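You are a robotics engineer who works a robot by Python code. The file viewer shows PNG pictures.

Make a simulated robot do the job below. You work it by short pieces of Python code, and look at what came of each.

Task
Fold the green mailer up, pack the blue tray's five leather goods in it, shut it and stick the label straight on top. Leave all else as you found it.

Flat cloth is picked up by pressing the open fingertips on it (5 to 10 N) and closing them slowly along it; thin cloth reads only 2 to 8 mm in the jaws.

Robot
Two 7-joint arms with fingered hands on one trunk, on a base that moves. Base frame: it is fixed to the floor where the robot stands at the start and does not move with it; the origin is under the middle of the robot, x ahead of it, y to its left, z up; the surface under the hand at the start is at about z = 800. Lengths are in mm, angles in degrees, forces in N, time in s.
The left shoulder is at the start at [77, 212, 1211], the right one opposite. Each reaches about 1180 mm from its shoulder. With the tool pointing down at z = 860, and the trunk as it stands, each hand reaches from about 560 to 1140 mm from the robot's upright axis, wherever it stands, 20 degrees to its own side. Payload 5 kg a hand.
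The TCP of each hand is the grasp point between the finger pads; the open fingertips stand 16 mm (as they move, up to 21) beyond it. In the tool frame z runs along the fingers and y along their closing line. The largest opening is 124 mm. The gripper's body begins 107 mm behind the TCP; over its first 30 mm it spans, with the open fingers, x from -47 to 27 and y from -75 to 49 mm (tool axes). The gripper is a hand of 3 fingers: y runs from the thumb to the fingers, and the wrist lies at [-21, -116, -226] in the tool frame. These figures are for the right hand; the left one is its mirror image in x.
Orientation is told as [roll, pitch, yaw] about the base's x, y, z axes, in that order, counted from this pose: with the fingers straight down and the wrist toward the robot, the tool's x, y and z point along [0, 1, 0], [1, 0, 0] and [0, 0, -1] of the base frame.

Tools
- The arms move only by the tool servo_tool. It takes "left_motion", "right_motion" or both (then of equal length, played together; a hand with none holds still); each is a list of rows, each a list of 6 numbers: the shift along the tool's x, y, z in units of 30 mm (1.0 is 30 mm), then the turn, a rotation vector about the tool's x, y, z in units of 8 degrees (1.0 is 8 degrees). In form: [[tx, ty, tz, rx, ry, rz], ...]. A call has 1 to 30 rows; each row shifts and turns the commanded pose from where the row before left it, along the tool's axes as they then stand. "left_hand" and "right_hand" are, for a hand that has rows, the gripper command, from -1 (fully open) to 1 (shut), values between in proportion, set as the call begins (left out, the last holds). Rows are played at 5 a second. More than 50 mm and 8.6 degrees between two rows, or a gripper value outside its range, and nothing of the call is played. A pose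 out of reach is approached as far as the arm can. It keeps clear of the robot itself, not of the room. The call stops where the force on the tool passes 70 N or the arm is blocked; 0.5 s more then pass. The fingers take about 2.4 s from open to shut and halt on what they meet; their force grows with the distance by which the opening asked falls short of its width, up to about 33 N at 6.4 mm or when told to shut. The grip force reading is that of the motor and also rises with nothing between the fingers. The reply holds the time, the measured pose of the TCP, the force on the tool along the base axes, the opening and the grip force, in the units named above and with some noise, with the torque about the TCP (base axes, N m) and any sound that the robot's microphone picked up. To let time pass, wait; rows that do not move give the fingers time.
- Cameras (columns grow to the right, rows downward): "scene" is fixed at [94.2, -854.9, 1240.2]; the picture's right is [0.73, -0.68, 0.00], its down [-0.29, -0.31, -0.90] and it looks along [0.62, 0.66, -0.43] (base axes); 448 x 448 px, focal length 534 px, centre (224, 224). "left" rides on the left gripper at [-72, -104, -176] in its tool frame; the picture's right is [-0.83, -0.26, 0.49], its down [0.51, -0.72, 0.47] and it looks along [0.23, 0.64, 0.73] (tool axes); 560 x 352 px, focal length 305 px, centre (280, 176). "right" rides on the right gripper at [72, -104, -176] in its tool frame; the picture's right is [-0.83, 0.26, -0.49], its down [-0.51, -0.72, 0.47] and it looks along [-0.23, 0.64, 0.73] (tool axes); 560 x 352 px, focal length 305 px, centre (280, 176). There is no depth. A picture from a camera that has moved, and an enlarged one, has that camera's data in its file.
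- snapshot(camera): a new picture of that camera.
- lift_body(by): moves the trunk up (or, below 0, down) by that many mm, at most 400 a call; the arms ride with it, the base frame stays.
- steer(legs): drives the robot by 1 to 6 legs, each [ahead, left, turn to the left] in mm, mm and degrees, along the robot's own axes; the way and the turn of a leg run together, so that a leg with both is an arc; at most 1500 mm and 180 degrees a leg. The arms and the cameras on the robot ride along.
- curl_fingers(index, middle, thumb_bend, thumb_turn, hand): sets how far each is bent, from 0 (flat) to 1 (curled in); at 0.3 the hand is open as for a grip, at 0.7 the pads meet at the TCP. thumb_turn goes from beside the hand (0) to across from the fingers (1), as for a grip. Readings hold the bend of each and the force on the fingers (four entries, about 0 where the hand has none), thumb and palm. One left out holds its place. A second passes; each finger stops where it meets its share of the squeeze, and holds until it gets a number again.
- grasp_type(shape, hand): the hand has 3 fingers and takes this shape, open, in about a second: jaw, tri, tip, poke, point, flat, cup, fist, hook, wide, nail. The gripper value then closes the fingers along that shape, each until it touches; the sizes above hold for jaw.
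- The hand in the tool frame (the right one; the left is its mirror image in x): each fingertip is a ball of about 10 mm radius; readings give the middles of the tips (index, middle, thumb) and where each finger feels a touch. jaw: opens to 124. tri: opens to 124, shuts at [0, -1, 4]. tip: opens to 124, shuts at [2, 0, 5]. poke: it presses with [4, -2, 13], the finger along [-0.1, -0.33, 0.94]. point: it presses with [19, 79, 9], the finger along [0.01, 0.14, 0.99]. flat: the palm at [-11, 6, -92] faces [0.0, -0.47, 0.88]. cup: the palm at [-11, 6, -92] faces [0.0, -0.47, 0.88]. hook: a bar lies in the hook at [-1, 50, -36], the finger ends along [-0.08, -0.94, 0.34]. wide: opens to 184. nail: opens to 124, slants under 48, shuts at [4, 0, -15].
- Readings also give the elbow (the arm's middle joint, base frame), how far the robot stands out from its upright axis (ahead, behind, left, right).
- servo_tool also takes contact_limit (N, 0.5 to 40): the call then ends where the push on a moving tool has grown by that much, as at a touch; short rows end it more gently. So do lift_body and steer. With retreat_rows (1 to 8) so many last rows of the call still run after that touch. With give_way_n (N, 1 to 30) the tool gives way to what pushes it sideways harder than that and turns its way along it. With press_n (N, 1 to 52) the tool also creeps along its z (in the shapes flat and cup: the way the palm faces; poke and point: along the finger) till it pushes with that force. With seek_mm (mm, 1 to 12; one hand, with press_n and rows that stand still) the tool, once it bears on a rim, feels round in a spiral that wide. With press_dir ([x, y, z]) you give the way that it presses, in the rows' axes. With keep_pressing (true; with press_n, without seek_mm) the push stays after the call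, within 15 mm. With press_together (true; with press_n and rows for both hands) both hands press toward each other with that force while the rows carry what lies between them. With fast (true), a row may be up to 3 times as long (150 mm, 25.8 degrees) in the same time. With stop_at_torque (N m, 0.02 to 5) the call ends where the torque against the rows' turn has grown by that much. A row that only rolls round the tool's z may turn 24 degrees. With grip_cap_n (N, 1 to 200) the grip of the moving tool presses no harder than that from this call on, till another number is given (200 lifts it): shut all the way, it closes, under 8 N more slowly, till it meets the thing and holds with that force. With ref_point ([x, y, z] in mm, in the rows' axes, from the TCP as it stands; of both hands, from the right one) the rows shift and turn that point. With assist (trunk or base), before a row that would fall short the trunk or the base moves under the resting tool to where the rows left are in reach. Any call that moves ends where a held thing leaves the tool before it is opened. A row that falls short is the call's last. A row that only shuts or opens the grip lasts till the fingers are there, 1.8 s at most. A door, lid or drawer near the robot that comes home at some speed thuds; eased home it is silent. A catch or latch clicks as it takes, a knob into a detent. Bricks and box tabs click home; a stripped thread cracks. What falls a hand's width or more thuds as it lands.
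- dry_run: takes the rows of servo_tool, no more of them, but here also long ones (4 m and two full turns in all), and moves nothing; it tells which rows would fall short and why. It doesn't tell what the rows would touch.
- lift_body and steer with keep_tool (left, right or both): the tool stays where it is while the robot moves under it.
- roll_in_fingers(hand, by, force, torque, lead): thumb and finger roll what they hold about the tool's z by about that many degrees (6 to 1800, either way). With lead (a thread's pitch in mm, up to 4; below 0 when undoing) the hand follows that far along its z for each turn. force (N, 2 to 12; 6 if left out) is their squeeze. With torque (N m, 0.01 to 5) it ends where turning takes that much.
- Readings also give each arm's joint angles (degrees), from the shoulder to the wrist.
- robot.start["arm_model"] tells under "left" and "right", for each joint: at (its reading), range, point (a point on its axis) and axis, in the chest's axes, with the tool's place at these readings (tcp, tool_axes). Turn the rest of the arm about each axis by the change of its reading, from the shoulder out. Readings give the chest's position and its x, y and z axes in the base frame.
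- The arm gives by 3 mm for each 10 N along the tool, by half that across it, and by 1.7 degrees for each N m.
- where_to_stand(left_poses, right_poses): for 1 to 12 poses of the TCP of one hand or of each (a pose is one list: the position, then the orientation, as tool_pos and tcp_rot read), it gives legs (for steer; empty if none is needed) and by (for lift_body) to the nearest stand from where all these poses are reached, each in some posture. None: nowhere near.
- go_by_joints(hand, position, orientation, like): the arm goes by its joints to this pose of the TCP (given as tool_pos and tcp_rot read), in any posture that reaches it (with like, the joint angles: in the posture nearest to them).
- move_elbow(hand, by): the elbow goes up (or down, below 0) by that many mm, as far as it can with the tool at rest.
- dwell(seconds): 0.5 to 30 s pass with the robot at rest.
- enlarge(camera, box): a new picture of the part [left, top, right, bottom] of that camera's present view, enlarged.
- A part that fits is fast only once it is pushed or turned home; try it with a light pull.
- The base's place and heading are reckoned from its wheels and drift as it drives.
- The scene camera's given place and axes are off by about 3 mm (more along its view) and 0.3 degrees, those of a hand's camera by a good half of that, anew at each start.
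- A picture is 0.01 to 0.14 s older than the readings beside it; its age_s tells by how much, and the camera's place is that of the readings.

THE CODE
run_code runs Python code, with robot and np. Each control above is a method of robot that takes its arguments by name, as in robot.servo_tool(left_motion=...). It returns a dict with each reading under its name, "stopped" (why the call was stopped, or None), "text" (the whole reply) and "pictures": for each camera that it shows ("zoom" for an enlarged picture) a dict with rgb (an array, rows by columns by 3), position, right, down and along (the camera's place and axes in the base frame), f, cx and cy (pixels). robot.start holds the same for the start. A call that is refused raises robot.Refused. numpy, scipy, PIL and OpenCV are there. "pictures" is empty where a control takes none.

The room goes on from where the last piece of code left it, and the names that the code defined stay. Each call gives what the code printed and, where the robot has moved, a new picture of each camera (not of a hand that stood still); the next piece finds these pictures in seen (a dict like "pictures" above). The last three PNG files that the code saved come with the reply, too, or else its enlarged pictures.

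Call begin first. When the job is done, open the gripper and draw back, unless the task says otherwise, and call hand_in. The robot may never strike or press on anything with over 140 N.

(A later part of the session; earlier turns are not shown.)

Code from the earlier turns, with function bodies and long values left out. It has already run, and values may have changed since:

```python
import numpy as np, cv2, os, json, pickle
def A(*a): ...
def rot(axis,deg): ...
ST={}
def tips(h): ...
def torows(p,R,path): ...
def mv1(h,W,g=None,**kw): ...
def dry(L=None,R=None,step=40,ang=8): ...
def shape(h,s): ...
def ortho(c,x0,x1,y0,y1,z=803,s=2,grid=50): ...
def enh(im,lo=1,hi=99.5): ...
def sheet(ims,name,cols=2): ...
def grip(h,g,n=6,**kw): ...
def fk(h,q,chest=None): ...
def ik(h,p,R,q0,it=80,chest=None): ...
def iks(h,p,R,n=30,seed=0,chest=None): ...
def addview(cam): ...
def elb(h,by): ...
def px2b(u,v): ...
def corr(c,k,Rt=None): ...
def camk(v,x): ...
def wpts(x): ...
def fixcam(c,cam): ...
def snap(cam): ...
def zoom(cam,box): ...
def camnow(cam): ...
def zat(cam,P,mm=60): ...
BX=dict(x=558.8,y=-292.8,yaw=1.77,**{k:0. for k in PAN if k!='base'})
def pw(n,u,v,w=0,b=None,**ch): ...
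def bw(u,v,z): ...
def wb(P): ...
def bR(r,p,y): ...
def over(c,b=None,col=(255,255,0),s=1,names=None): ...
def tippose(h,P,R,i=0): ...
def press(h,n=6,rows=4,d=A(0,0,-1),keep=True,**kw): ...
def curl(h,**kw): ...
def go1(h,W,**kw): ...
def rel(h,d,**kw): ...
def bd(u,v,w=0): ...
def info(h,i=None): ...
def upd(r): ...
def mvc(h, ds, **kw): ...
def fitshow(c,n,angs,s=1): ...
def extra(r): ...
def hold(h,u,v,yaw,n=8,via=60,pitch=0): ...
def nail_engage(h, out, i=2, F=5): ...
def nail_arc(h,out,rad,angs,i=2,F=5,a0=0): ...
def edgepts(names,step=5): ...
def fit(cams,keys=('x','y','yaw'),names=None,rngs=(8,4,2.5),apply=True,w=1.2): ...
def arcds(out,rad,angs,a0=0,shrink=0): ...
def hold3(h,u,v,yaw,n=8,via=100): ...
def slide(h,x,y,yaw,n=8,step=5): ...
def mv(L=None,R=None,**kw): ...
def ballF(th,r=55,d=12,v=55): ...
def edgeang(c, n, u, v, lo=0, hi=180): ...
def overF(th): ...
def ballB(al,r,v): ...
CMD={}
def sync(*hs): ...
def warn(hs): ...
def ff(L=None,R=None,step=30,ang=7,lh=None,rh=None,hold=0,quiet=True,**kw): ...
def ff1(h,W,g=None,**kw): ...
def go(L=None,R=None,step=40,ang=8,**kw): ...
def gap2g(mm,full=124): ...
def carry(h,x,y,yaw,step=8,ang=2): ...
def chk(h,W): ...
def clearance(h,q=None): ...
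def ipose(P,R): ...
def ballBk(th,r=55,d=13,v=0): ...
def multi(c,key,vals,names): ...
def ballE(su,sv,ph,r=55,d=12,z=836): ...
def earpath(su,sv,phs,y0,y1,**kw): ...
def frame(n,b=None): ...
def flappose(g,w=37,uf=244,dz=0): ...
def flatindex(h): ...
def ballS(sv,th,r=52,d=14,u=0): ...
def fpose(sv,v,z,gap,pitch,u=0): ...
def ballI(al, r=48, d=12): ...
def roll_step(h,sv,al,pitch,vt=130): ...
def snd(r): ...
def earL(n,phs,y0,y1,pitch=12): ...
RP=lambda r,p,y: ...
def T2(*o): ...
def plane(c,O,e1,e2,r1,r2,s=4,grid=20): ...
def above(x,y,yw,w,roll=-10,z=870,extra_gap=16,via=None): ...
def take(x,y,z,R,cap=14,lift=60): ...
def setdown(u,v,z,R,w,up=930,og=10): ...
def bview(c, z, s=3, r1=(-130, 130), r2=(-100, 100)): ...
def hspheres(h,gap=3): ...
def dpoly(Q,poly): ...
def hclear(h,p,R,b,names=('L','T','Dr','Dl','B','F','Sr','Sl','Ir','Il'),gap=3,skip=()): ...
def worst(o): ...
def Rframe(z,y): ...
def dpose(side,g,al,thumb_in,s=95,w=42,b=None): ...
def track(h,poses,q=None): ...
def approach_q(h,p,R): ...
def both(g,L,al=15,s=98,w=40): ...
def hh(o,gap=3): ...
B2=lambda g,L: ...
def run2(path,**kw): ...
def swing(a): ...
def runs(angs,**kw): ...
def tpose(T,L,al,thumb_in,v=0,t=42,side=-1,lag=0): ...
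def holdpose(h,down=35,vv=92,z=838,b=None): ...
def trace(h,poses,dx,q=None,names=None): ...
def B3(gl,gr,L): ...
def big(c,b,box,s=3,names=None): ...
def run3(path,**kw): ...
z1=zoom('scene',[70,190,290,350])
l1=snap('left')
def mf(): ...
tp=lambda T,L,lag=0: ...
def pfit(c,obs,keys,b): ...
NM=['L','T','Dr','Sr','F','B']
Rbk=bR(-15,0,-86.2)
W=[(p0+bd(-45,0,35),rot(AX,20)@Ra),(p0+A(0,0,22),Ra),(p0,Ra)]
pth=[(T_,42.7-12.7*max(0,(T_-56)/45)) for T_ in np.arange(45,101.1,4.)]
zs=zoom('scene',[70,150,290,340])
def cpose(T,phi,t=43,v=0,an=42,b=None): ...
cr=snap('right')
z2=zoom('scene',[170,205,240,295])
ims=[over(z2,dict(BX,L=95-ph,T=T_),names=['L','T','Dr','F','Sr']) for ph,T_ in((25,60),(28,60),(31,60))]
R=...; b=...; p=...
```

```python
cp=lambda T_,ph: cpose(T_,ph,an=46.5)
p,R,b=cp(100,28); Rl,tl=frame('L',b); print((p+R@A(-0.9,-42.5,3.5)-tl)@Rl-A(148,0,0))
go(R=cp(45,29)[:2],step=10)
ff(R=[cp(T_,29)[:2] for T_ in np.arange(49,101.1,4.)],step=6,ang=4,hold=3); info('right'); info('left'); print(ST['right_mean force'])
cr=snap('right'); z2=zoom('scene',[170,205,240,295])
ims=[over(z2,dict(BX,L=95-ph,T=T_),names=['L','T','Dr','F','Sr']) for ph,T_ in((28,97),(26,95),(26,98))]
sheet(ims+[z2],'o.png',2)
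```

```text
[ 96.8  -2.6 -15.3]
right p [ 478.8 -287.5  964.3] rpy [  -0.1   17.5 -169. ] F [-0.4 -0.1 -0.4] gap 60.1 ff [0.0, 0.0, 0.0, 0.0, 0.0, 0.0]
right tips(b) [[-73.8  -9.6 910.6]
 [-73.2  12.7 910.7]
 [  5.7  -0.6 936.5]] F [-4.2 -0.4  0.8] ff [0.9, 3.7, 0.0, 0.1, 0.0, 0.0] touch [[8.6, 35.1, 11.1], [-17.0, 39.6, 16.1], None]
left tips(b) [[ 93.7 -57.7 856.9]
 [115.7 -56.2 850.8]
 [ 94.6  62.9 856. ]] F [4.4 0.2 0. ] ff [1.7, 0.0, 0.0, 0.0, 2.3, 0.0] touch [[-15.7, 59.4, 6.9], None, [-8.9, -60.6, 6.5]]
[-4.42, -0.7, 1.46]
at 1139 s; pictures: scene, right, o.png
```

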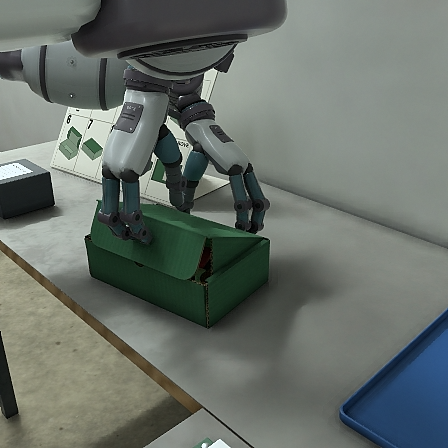

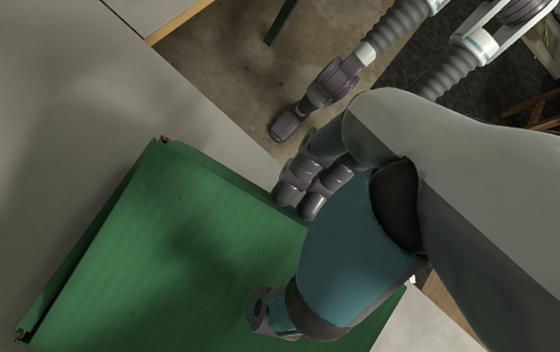

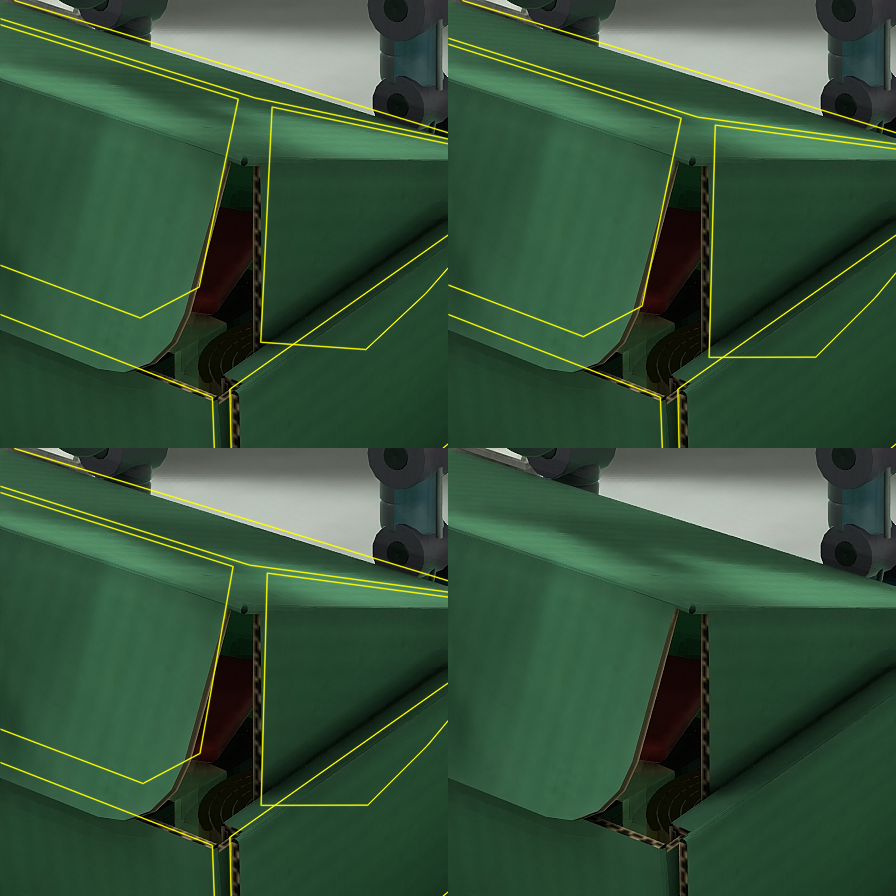

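```python
p,R=CMD['right']
ff(R=[(p+bd(-8,0,7),R),(p+bd(-24,0,32),R)],step=4,hold=2); info('right')
grip('right',gap2g(96),n=4); FT=np.array(ST['right_fingertips']); print(FT)
Fm=(FT[0]+FT[1])/2
def cpose(T,phi,t=45,v=-25,an=31,b=None):
    b=dict(b or BX); b['L']=180-b['B']-phi; b['T']=T
    Rl,_=frame('L',b); s,d=Rl[:,0],Rl[:,2]; Fc=pw('T',296+t,v,-1.35-9.5,b=b); a=np.radians(an)
    R=Rframe(-np.sin(a)*s+np.cos(a)*d,np.cos(a)*s+np.sin(a)*d); return Fc-R@Fm,R,b
z2=zoom('scene',[170,205,240,295])
ims=[over(z2,dict(BX,L=95-ph,T=T_),names=['L','T','Dr','F','Sr']) for ph,T_ in((26,60),(27,62),(28,61))]
sheet(ims+[z2],'o.png',2)
for T_,ph in((45,28),(80,29),(100,30),(100,24),(100,20)):
    p,R,b=cpose(T_,ph); th=p+R@FT[2]; Rl,tl=frame('L',b); q,ok=ik('right',p,R,ST['right_joint angles'])
    print(T_,ph,'thumb(lid)',(th-tl)@Rl-A(148,0,0),'finger',wb(p+R@Fm),worst(hclear('right',p,R,b,gap=96,skip=('T','L'))),ok,np.round(q).astype(int),hh({'left':CMD['left'],'right':(p,R)},96))
```

```text
right tips(b) [[-97.3 -11.4 942.9]
 [-96.6  10.9 942.9]
 [-17.8  -2.6 968.9]] F [0.1 0.2 0.4] ff [0.1, 0.1, 0.0, 0.0, 0.0, 0.0] touch None
  >> left_mean force: [0.04, 0.12, 0.03] | right_mean force: [-0.18, -0.07, -0.19]
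[[  9.1  57.    5.1]
 [-15.2  57.1   5. ]
 [  0.4 -58.9   3.1]]
45 28 thumb(lid) [ 90.1 -28.5 -36.8] finger [-95.  -25.  942.4] ('F', 60, 'f') True [ 128   28 -106   82  121 -105 -139] 45
80 29 thumb(lid) [ 69.4 -28.4 -17.8] finger [-85.  -25.  918.8] ('F', 35, 'f') True [ 126   27 -107   78  120 -105 -141] 24
100 30 thumb(lid) [ 53.8 -28.4 -13.6] finger [-72.8 -25.  910.3] ('F', 27, 'f') True [ 125   25 -107   75  120 -106 -143] 11
100 24 thumb(lid) [ 53.8 -28.5 -13.6] finger [-75.7 -25.  893.9] ('F', 10, 'f') True [ 125   28 -107   81  116 -100 -141] 25
100 20 thumb(lid) [ 53.8 -28.5 -13.6] finger [-76.6 -25.  882.8] ('F', -1, 'f') True [ 125   30 -107   85  114  -96 -139] 36
at 1144 s; pictures: scene, right, o.png
```

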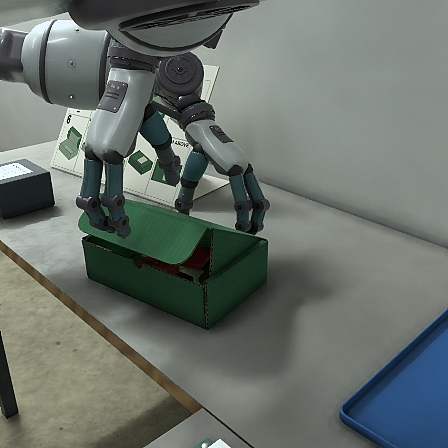

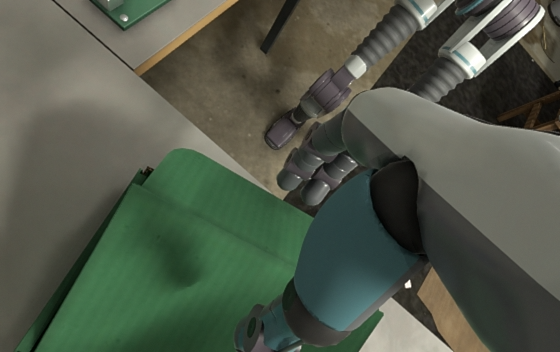

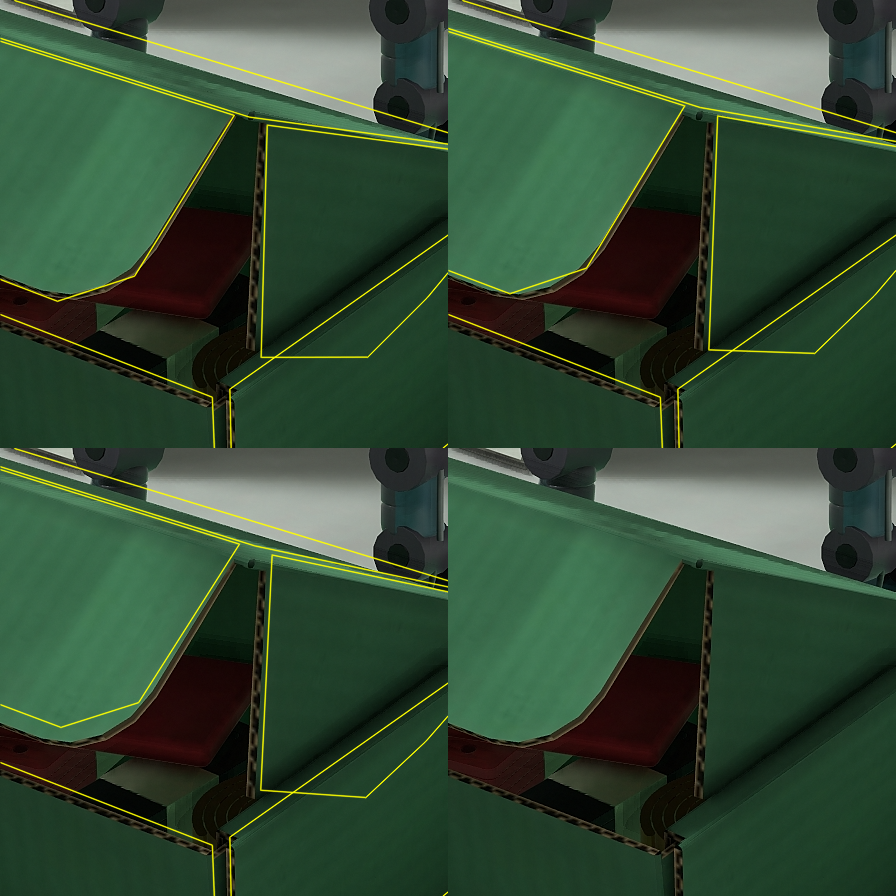

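```python
def cq(T_,ph,t): return cpose(T_,ph,t=t,v=-32,an=31)
d=bd(-1,0,0)
go(R=cq(48,26.5,50)[:2],step=10)
sched=lambda T_:(T_,26.5+3.5*np.clip((T_-58)/42,0,1),50-3*np.clip((T_-58)/42,0,1))
ff(R=[cq(*sched(T_))[:2] for T_ in np.arange(52,82.1,3.)],step=6,ang=4,hold=3); info('right'); info('left'); print(ST['right_mean force'])
z2=zoom('scene',[170,205,240,295])
ims=[over(z2,dict(BX,L=95-ph,T=T_),names=['L','T','Dr','F','Sr']) for ph,T_ in((28,80),(26,78),(24,76))]
sheet(ims+[z2],'o.png',2)
```

```text
right p [ 492.2 -319.1  943.2] rpy [   0.     4.6 -168.9] F [ 0.  -0.1 -0.8] gap 94.8 ff [0.0, 0.1, 0.0, 0.0, 0.1, 0.0]
right tips(b) [[-85.5 -43.3 912.6]
 [-87.  -19.  912.9]
 [ 30.6 -33.9 920.4]] F [-1.7  0.   1. ] ff [1.2, 0.8, 0.0, 0.0, 0.0, 0.0] touch [[9.6, 50.5, 11.5], [-14.8, 52.0, 10.6], None]
left tips(b) [[ 93.2 -59.  856.3]
 [115.3 -57.5 850.2]
 [ 93.8  61.3 854.8]] F [ 0.1  0.4 -0.1] ff [0.2, 0.0, 0.0, 0.0, 0.0, 0.0] touch None
[-1.45, -0.46, 1.13]
at 1149 s; pictures: scene, right, o.png
```

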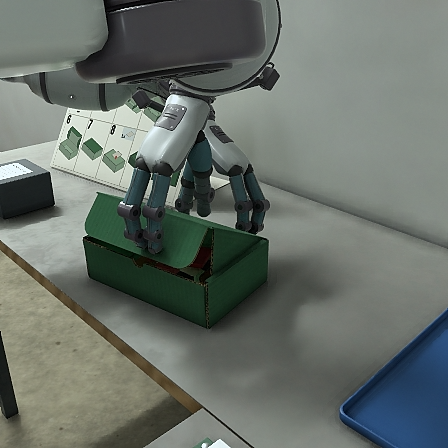

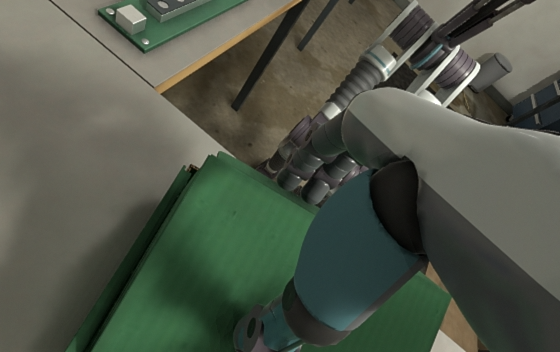

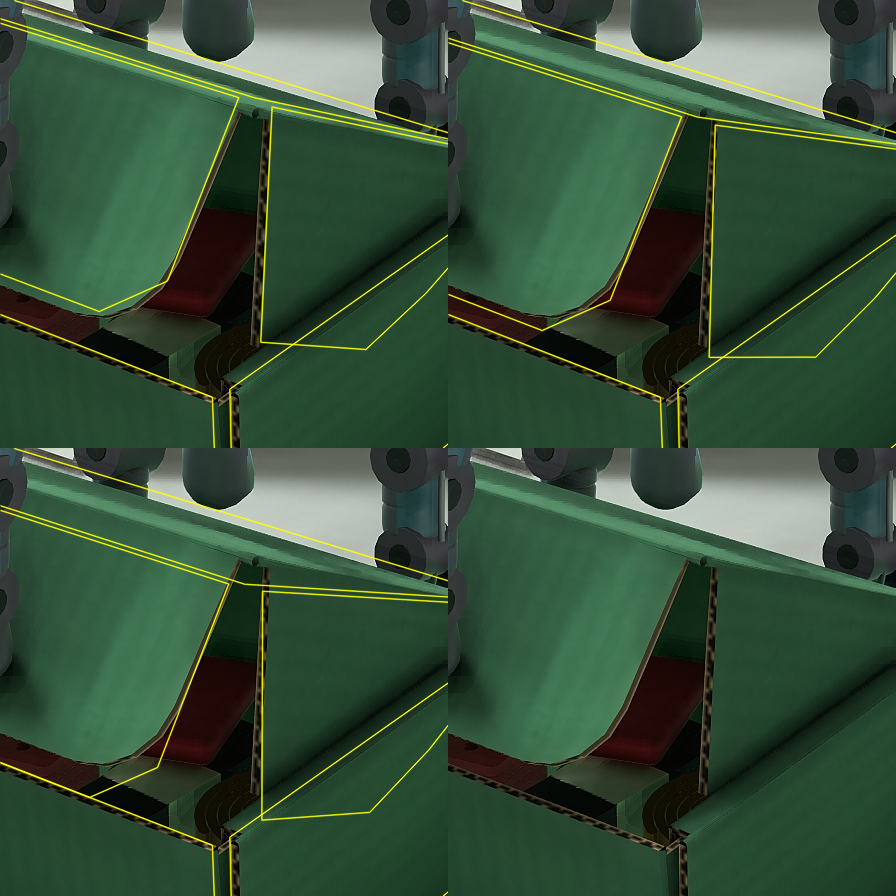

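```python
ff(R=[cq(*sched(T_))[:2] for T_ in np.arange(85,103.1,3.)],step=6,ang=4,hold=3); info('right'); info('left'); print(ST['right_mean force'])
z2=zoom('scene',[170,205,240,295])
ims=[over(z2,dict(BX,L=95-ph,T=T_),names=['L','T','Dr','F','Sr']) for ph,T_ in((29,98),(28,95),(27,97))]
sheet(ims+[z2],'o.png',2)
```

```text
right tips(b) [[-71.8 -42.3 908.2]
 [-73.4 -17.9 908.7]
 [ 44.3 -34.3 911.8]] F [-2.6 -1.4  1.1] ff [1.8, 1.8, 0.1, 0.0, 0.1, 0.0] touch [[8.0, 50.1, 7.9], [-16.1, 50.4, 8.9], None]
left tips(b) [[ 93.4 -58.  856.1]
 [116.7 -56.7 849.4]
 [ 94.9  62.  854.2]] F [3.  1.9 0.5] ff [2.9, 0.1, 0.0, 0.1, 0.4, 0.0] touch [[-16.6, 58.8, 7.0], None, [-10.1, -60.5, 6.2]]
[-4.01, -0.72, 0.72]
at 1151 s; pictures: scene, right, o.png
```

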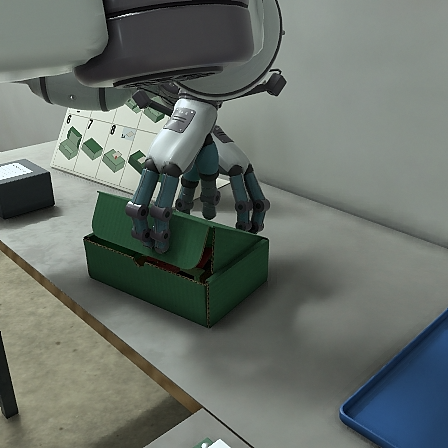

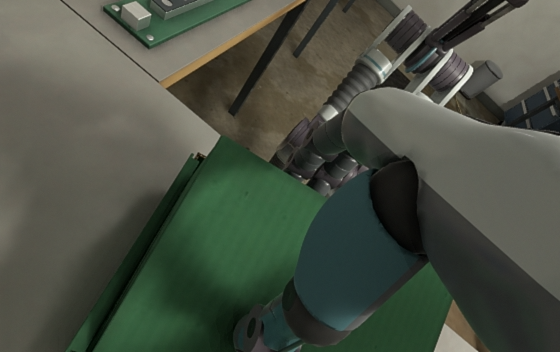

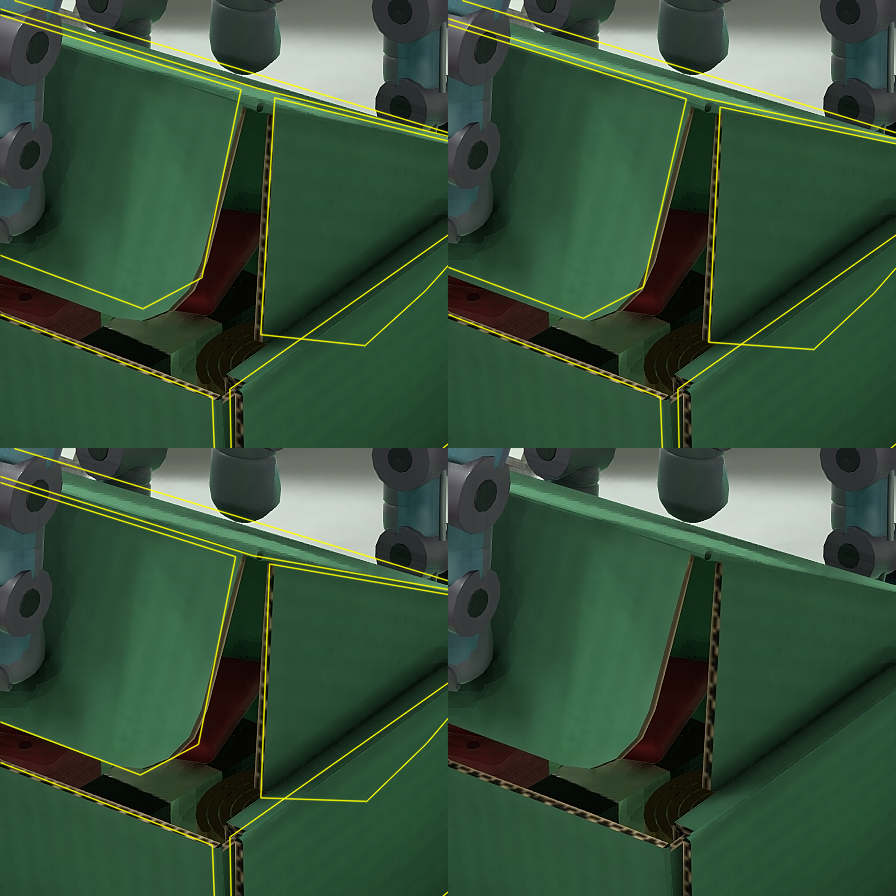

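```python
p,R=CMD['right']; ff(R=(p+bd(2.4,0,-0.8),R),hold=1)
H0=pw('B',148,0,1.35); AX=bd(0,-1,0); S1=CMD['right']
sw1=lambda a:(H0+rot(AX,a)@(S1[0]-H0),rot(AX,a)@S1[1])
ff(R=[sw1(a) for a in np.arange(1,5.1,1.)],step=6,hold=2); info('right'); print(ST['right_mean force'])
za=zoom('scene',[170,215,240,305])
ff(R=[sw1(a) for a in (6,7,7.7)],step=6,hold=2); info('right'); info('left'); print(ST['right_mean force'])
zb=zoom('scene',[170,215,240,305]); zc_=zoom('scene',[70,180,220,300])
sheet([za,zb,zc_],'o.png',3)
```

```text
right tips(b) [[-72.3 -43.  893.5]
 [-71.5 -19.8 892.5]
 [ 43.3 -35.  907.4]] F [-2.4 -1.3  2.1] ff [0.8, 2.0, 0.1, 0.1, 0.1, 0.0] touch [[8.4, 47.8, 8.5], [-14.7, 50.5, 7.7], None]
[-2.87, -1.11, 1.37]
right tips(b) [[-74.1 -40.6 887.4]
 [-74.5 -17.  887.4]
 [ 41.6 -33.2 906.4]] F [-0.7 -1.7  2.1] ff [0.8, 1.5, 0.1, 0.1, 0.0, 0.0] touch [[8.2, 50.1, 8.8], [-16.1, 50.1, 7.2], None]
left tips(b) [[ 93.9 -58.8 856.1]
 [116.6 -57.1 849.7]
 [ 94.7  61.7 854.3]] F [2.4 1.2 0. ] ff [2.2, 0.1, 0.0, 0.1, 0.7, 0.1] touch [[-16.0, 59.5, 7.2], None, [-9.5, -62.0, 6.0]]
[-2.35, -1.06, 1.54]
at 1155 s; pictures: scene, right, left, o.png
```

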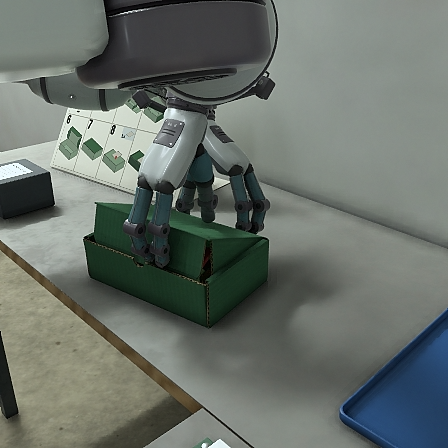

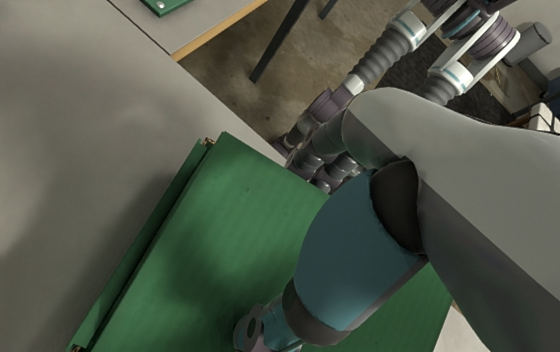

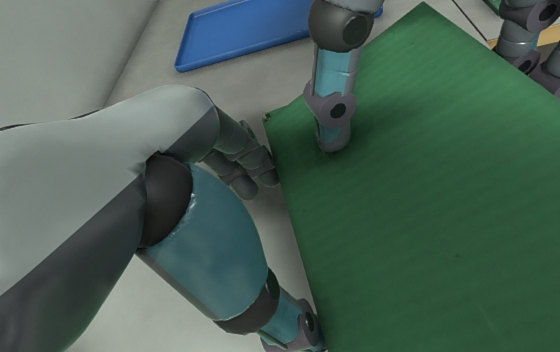

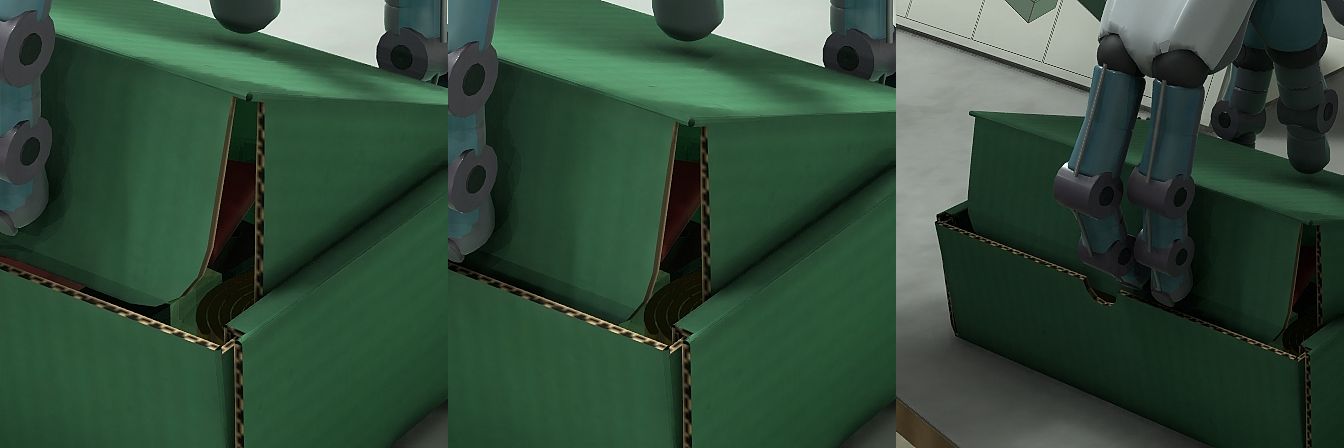

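```python
p,R=CMD['right']; Fp=p+R@Fm
for a in (1.5,2.5,3.5,4.5,5.5):
    Q=rot(AX,-a); ff(R=(Fp+Q@(p-Fp),Q@R),hold=1); info('right')
    if ST['right_finger forces'][4]>1.2: break
zb=zoom('scene',[170,215,240,305])
p,R=CMD['right']; th=wb(tips('right'))[2]; r_=np.hypot(th[0]-82.3,th[2]-874.3)
phi=np.degrees(np.arctan2(th[2]-874.3,82.3-th[0])-np.arcsin(14/r_)); print('phi',phi)
sd=bd(-np.cos(np.radians(19.5)),0,np.sin(np.radians(19.5)))
ff(R=(p+sd*14,R),step=3,hold=1); info('right')
zc_=zoom('scene',[170,215,240,305]); sheet([zb,zc_],'o.png',2)
```

```text
right tips(b) [[-74.9 -41.9 886.8]
 [-75.1 -18.3 886. ]
 [ 40.6 -33.1 902.5]] F [-1.9 -0.2  1.1] ff [1.0, 1.3, 0.0, 0.1, 0.1, 0.0] touch [[8.7, 49.9, 7.3], [-15.0, 49.8, 8.2], None]
right tips(b) [[-74.5 -41.2 887.4]
 [-74.2 -15.9 886.7]
 [ 41.9 -32.1 902. ]] F [-3.1 -1.8  2.5] ff [1.6, 1.4, 0.1, 0.0, 1.4, 0.0] touch [[9.0, 50.2, 8.1], [-15.9, 49.6, 8.0], [0.1, -54.0, 12.0]]
phi 17.866234475470122
right tips(b) [[-85.4 -44.7 890. ]
 [-85.4 -21.1 889.1]
 [ 30.7 -34.5 904.9]] F [1.5 0.1 1.4] ff [0.0, 0.0, 0.1, 0.0, 1.1, 0.1] touch [None, None, [-0.1, -54.9, 12.2]]
at 1158 s; pictures: scene, right, o.png
```

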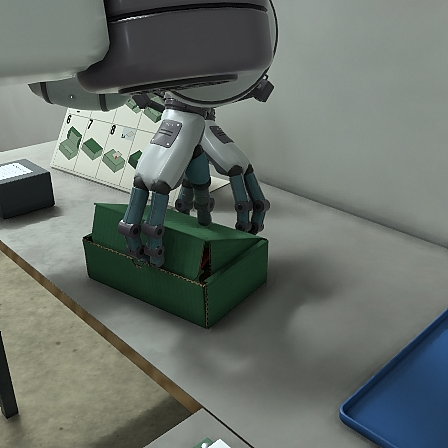

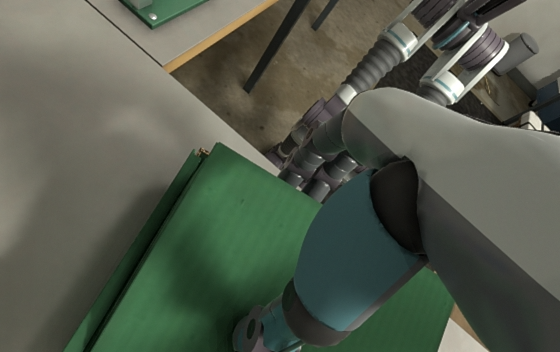

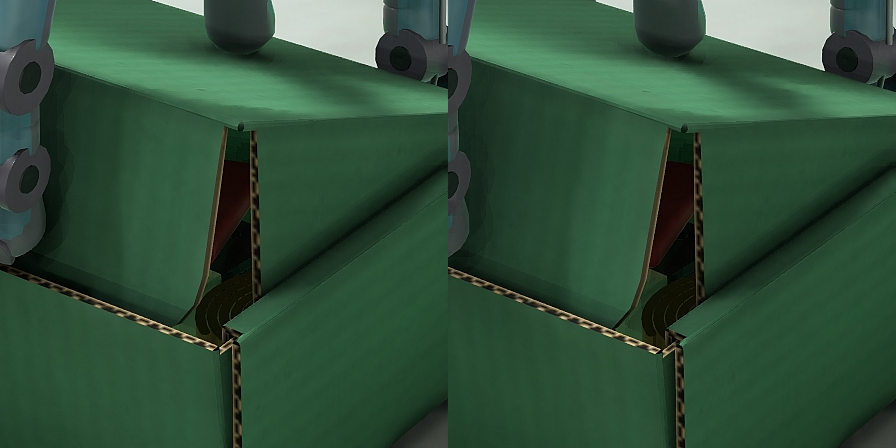

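```python
p,R=CMD['right']; Tt=np.array(ST['right_fingertips'])[2]
def thp(s,phi,v=-5,off=12.7):
    a=np.radians(phi); return bw(82.3-s*np.cos(a)+off*np.sin(a),v,874.3+s*np.sin(a)+off*np.cos(a))-R@Tt,R
ff(R=thp(120,18.5),step=8,hold=1); info('right')
for ph in (14,9,5,2):
    ff(R=thp(120,ph),step=3,hold=2); print(ph,wb(tips('right'))[2],ST['right_mean force'],ST['right_finger forces'][4],ST['left_finger forces'])
zb=zoom('scene',[70,180,290,340]); sheet([zb],'o.png',1)
```

```text
right tips(b) [[-145.1  -12.7  910.4]
 [-145.7   11.1  910.3]
 [ -29.1   -4.1  924.5]] F [ 1.5 -0.2  1.6] ff [0.0, 0.0, 0.0, 0.0, 1.7, 0.1] touch [None, None, [0.6, -54.2, 12.1]]
14 [-34.5  -5.2 916.5] [0.39, -0.11, 0.39] 0.2 [0.0, 0.0, 0.0, 0.1, 0.1, 0.1]
9 [-34.8  -4.1 908.8] [-0.35, -0.14, 3.41] 3.0 [0.1, 0.0, 0.0, 0.0, 0.0, 0.1]
5 [-38.4  -4.9 896.8] [-0.13, 0.37, 2.2] 2.3 [0.0, 0.0, 0.1, 0.0, 0.1, 0.0]
2 [-38.   -5.  891.8] [1.03, 0.49, 1.65] 1.9 [0.0, 0.1, 0.0, 0.0, 0.0, 0.0]
at 1166 s; pictures: scene, right, o.png
```

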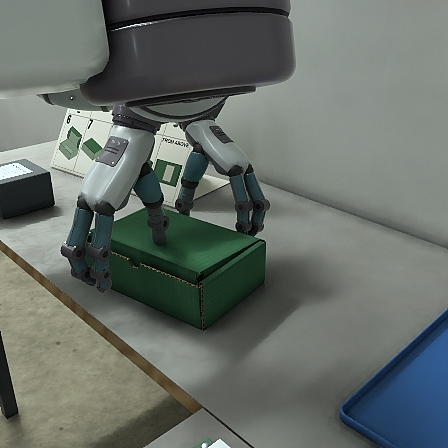

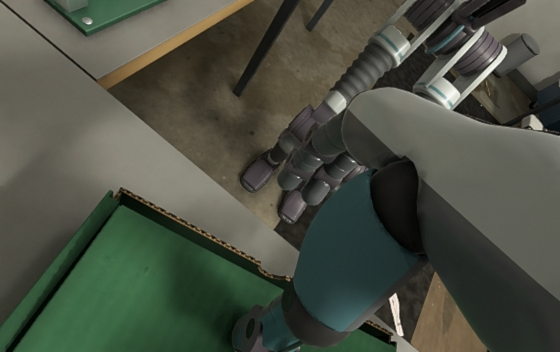

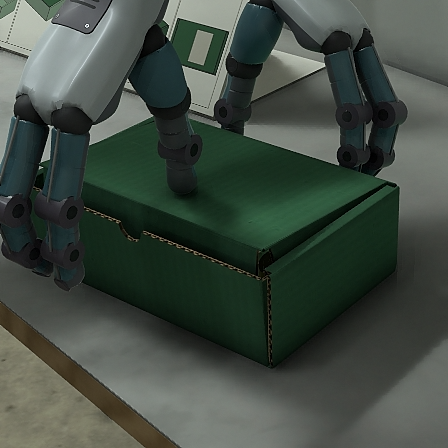

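```python
for ph in (0,-1.2,-2.2):
    ff(R=thp(120,ph),step=2,hold=2); print(ph,wb(tips('right'))[2],ST['right_mean force'],ST['right_finger forces'][4])
    if ST['right_finger forces'][4]>7: break
za=zoom('scene',[70,190,290,340])
p,R=CMD['right']; ff(R=[(p+A(0,0,12),R)],step=1.5,hold=2); info('right'); ff(R=[(p+A(-10,-20,60),R)],step=15,hold=3)
upd(robot.dwell(seconds=2))
zb=zoom('scene',[70,190,290,340]); cr=snap('right'); cl_=snap('left'); sheet([za,zb],'o.png',2)
```

```text
0 [-41.8  -5.1 887.7] [0.94, 0.51, 2.05] 2.0
-1.2 [-39.   -4.9 885.4] [0.19, 0.24, 1.81] 2.4
-2.2 [-40.1  -6.4 881.8] [-0.19, -0.06, 2.6] 1.9
right tips(b) [[-156.3  -13.1  879.7]
 [-156.9   10.7  879.6]
 [ -40.6   -5.   894.5]] F [ 0.  -0.6  0.6] ff [0.0, 0.0, 0.1, 0.1, 0.0, 0.0] touch None
at 1175 s; pictures: scene, right, o.png
```

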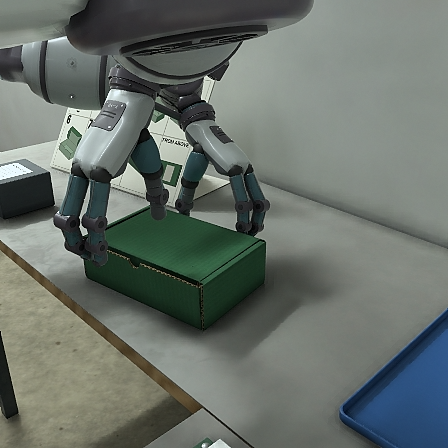

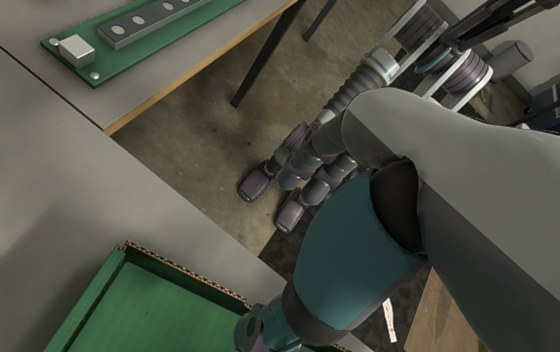

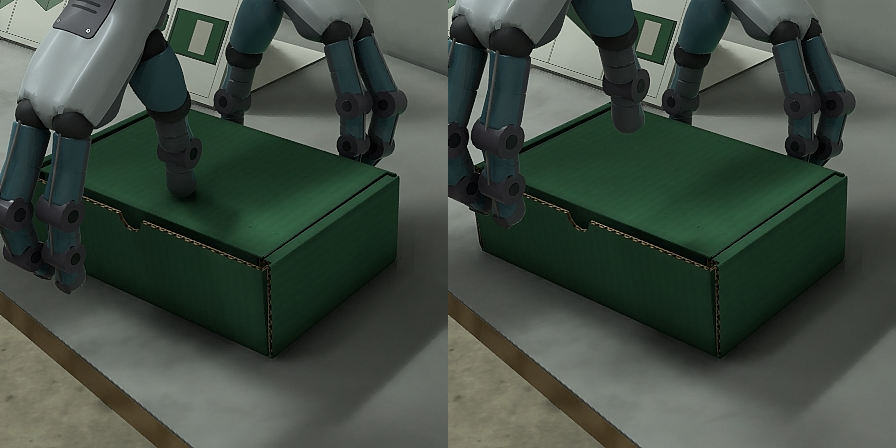

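```python
sync(); pl,Rl_=CMD['left']
WL=[(pl+bd(15,0,70),Rl_),(bw(60,120,990),bR(-5,0,-75))]
WR=[(bw(-60,-120,980),bR(0,10,130)),(bw(20,-150,960),bR(0,0,60)),(bw(30,-150,950),bR(0,0,30))]
chk('left',WL); chk('right',WR)
go(R=WR,step=30); go(L=WL,step=30); elb('right',150)
cr=snap('right'); cl_=snap('left'); cs=snap('scene')
BX.update(x=524,y=-277,yaw=10.5,L=95,T=85,Dl=89,Dr=89,F=86)
b=fit([cr,cl_,cs],keys=('x','y','yaw','F','B'),names=['base','F','B','Sr','Sl'],rngs=(6,4,2.5),apply=False)
sheet([over(cr,b,names=['L','F','B','Sr','Sl']),over(cl_,b,names=['L','F','B','Sr','Sl']),over(cs,b,names=['L','F','B','Sr','Sl'])],'o.png',3)
```

```text
True [115  17 -92  57 123 -64 -39] elbow [ 330  139 1177] {}
True [ 126   38 -100   92  109  -49  -15] elbow [ 259  306 1252] {}
True [ 131   45 -107   89  125  -87 -102] elbow [ 214 -701 1277] {}
True [ 131   52 -111   87  126  -52  -50] elbow [ 176 -741 1264] {}
True [ 141   52 -126   96  105  -34   -5] elbow [ 163 -742 1313] {}
right p [ 588.4 -417.4  949.5] rpy [-0.1  0.1 40.9] F [0.7 0.4 0.4] gap 96.8 ff [0.0, 0.0, 0.0, 0.0, 0.1, 0.0]
left p [ 565.6 -146.5  991.7] rpy [ -4.9   0.1 -64.2] F [-1.2  0.5  0.6] gap 99.9 ff [0.0, 0.1, 0.0, 0.1, 0.0, 0.0]
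elbow [176.4, -700.2, 1390.5] [153.8, 43.1, -146.2, 96.7, 124.9, -22.5, -15.2]
fit {'x': 525.3, 'y': -273.2, 'yaw': 10.8, 'F': 85.4, 'B': 88.2} n [50, 38, 40] med 0.31
at 1185 s; pictures: scene, right, left, o.png
```

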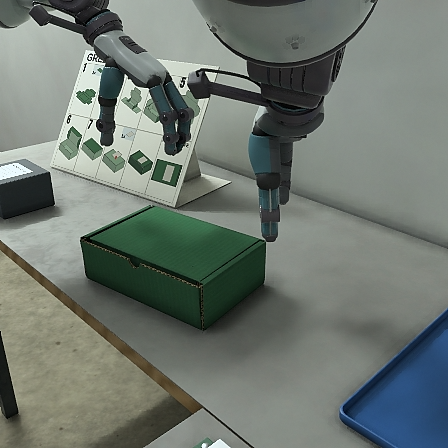

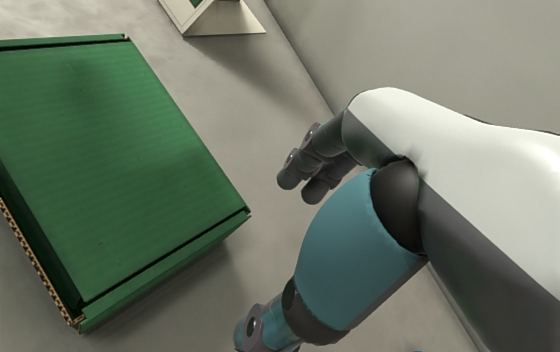

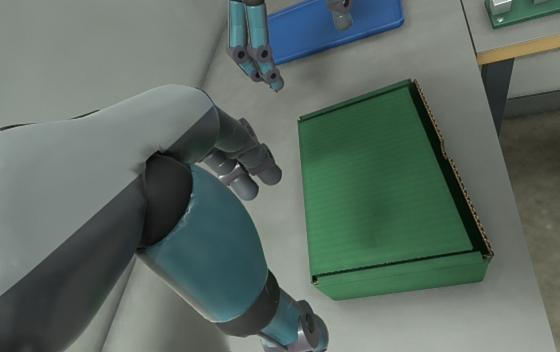

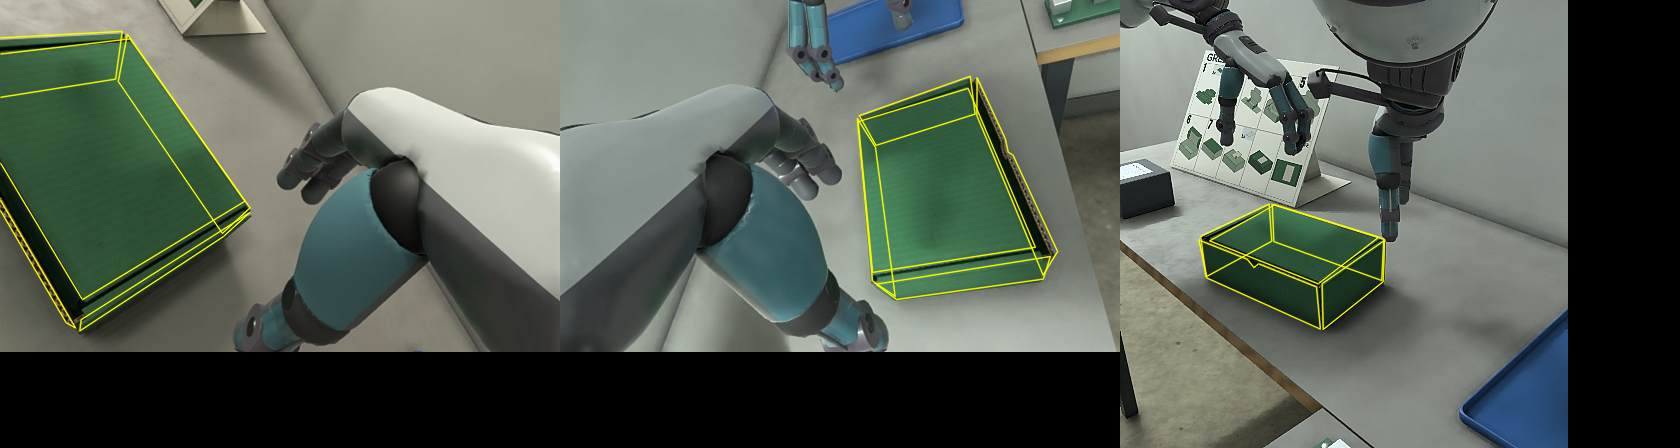

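```python
BX.update(x=525.3,y=-273.2,yaw=10.8,F=85.4,B=88,L=92)
Rw=bR(0,0,0)
go(R=[(bw(0,-120,960),Rw),(bw(-1,-40,930),Rw)],step=30)
shape('right','wide'); grip('right',-1,n=4); print(ST['right_finger_gap'],ST['right_fingertips'])
go(R=(bw(-1,-40,880),Rw),step=15)
r=ff(R=(bw(-1,-40,856),Rw),step=3,contact_limit=2,hold=1); print(r['stopped']); info('right')
za=zoom('scene',[70,190,290,340]); cl_=snap('left'); sheet([za,cl_],'o.png',2)
```

```text
right p [ 533.2 -311.7  930.2] rpy [-0.2  0.2 10.9] F [-0.3 -0.1  0.8] gap 96.8 ff [0.0, 0.0, 0.0, 0.0, 0.1, 0.0]
  >> left_mean force: [0.12, 0.01, -0.14] | right_mean force: [-0.16, -0.12, -0.47]
183.8 [[8.5, 100.6, -20.2], [-15.5, 101.4, -18.3], [-0.1, -102.6, -19.1]]
right p [ 532.7 -312.1  882.3] rpy [ 0.2 -0.2 10.8] F [ 0.6 -0.3  0.2] gap 183.8 ff [0.1, 0.0, 0.0, 0.1, 0.1, 0.0]
None
right tips(b) [[  98.3  -29.5  879. ]
 [  99.1  -53.5  877. ]
 [-104.9  -38.1  877.1]] F [-0.2 -0.1  0.9] ff [0.1, 0.1, 0.0, 0.0, 0.1, 0.1] touch None
at 1194 s; pictures: scene, right, o.png
```

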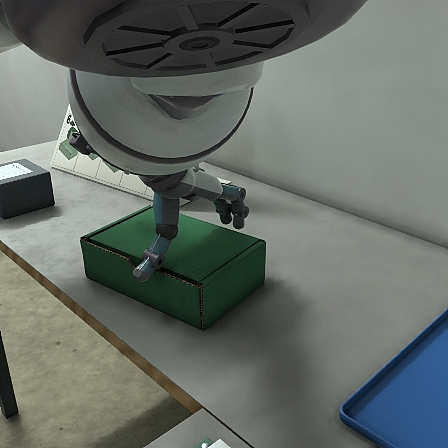

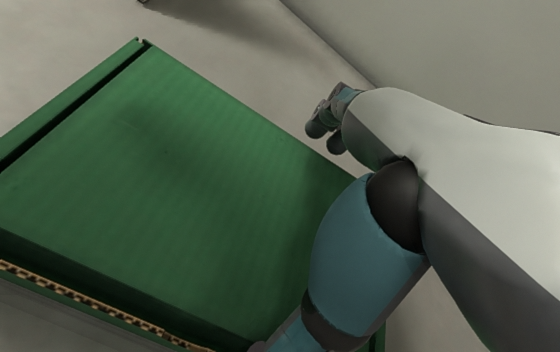

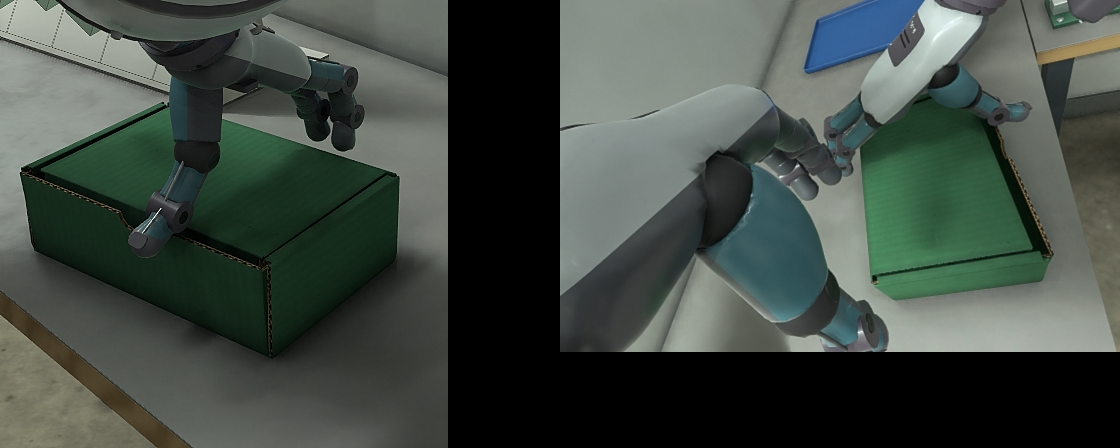

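```python
grip('right',gap2g(148,184),n=8,grip_cap_n=9); info('right'); print(ST['right_finger_gap'])
za=zoom('scene',[70,190,290,340]); la=zoom('left',[280,60,520,310])
grip('right',-1,n=6,grip_cap_n=200); info('right')
zb=zoom('scene',[70,190,290,340]); lb=zoom('left',[280,60,520,310]); sheet([za,la,zb,lb],'o.png',2)
```

```text
>> left_mean force: [0.03, 0.03, -0.17] | right_mean force: [0.45, 0.18, 1.68] | right_touch: [[8.5, 78.1, -12.9], [-16.0, 77.8, -5.3], [-1.7, -75.9, -13.7]]
right tips(b) [[ 85.2 -30.2 867.8]
 [ 86.  -54.6 865.6]
 [-87.3 -38.4 865.4]] F [0.8 0.8 3.6] ff [3.2, 1.9, 0.0, 0.1, 3.4, 0.1] touch [[8.5, 78.1, -12.9], [-16.0, 77.8, -5.3], [-1.7, -75.9, -13.7]]
156.1
  >> left_mean force: [-0.08, -0.09, -0.1] | right_mean force: [0.38, 0.1, 0.61]
right tips(b) [[ 100.2  -29.2  877.2]
 [ 100.6  -55.   875.6]
 [-103.2  -39.7  876.5]] F [ 0.5  0.7 -0.4] ff [0.0, 0.0, 0.0, 0.0, 0.1, 0.1] touch None
at 1199 s; pictures: scene, o.png
```

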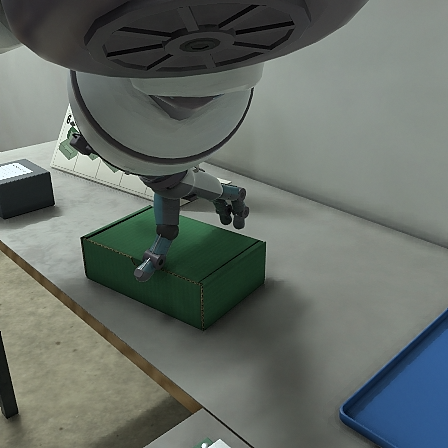

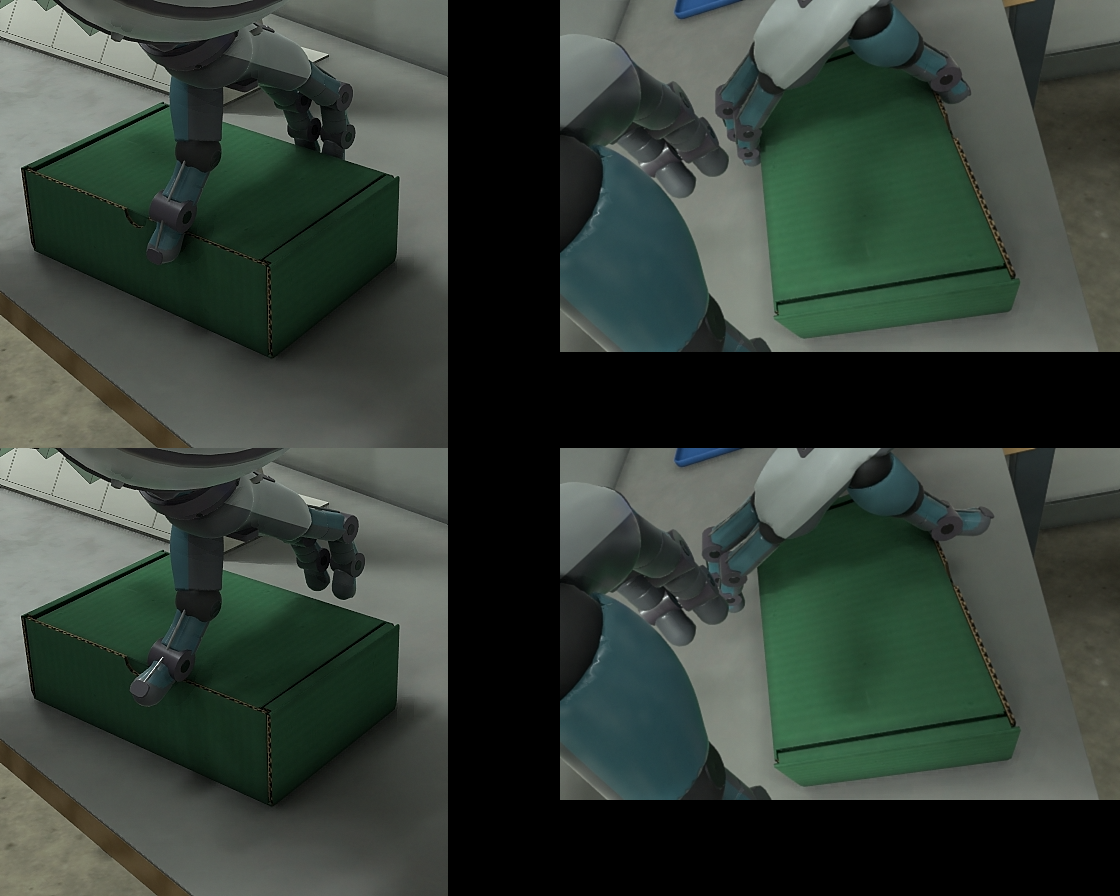

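```python
BX.update(F=90,B=90,L=90,T=90)
sync(); ff(R=[(bw(-1,-40,930),Rw),(bw(20,-170,970),bR(0,0,30))],step=25,hold=1); shape('right','jaw')
WL=[(A(520,0,1010),RP(0,0,-40)),(A(450,270,990),RP(0,0,0))]
chk('left',WL); go(L=WL,step=35)
l1=snap('left'); z1=zat('left',A(450,195,870),90); sheet([l1,z1],'o.png',2)
```

```text
True [ 136   56 -109  110   87  -47   17] elbow [ 149  416 1289] {}
True [ 141   84 -113  118   68  -58   42] elbow [ -51  510 1233] {}
left p [451.5 271.5 989.2] rpy [ 0.  -0.4 -0.1] F [0.5 0.1 0.5] gap 99.9 ff [0.1, 0.0, 0.0, 0.0, 0.0, 0.1]
Traceback (most recent call last):
  File "code200", line 5, in <module>
    l1=snap('left'); z1=zat('left',A(450,195,870),90); sheet([l1,z1],'o.png',2)
                        ~~~^^^^^^^^^^^^^^^^^^^^^^^^^^
TypeError: tuple indices must be integers or slices, not str
at 1206 s; pictures: scene, right, left
```

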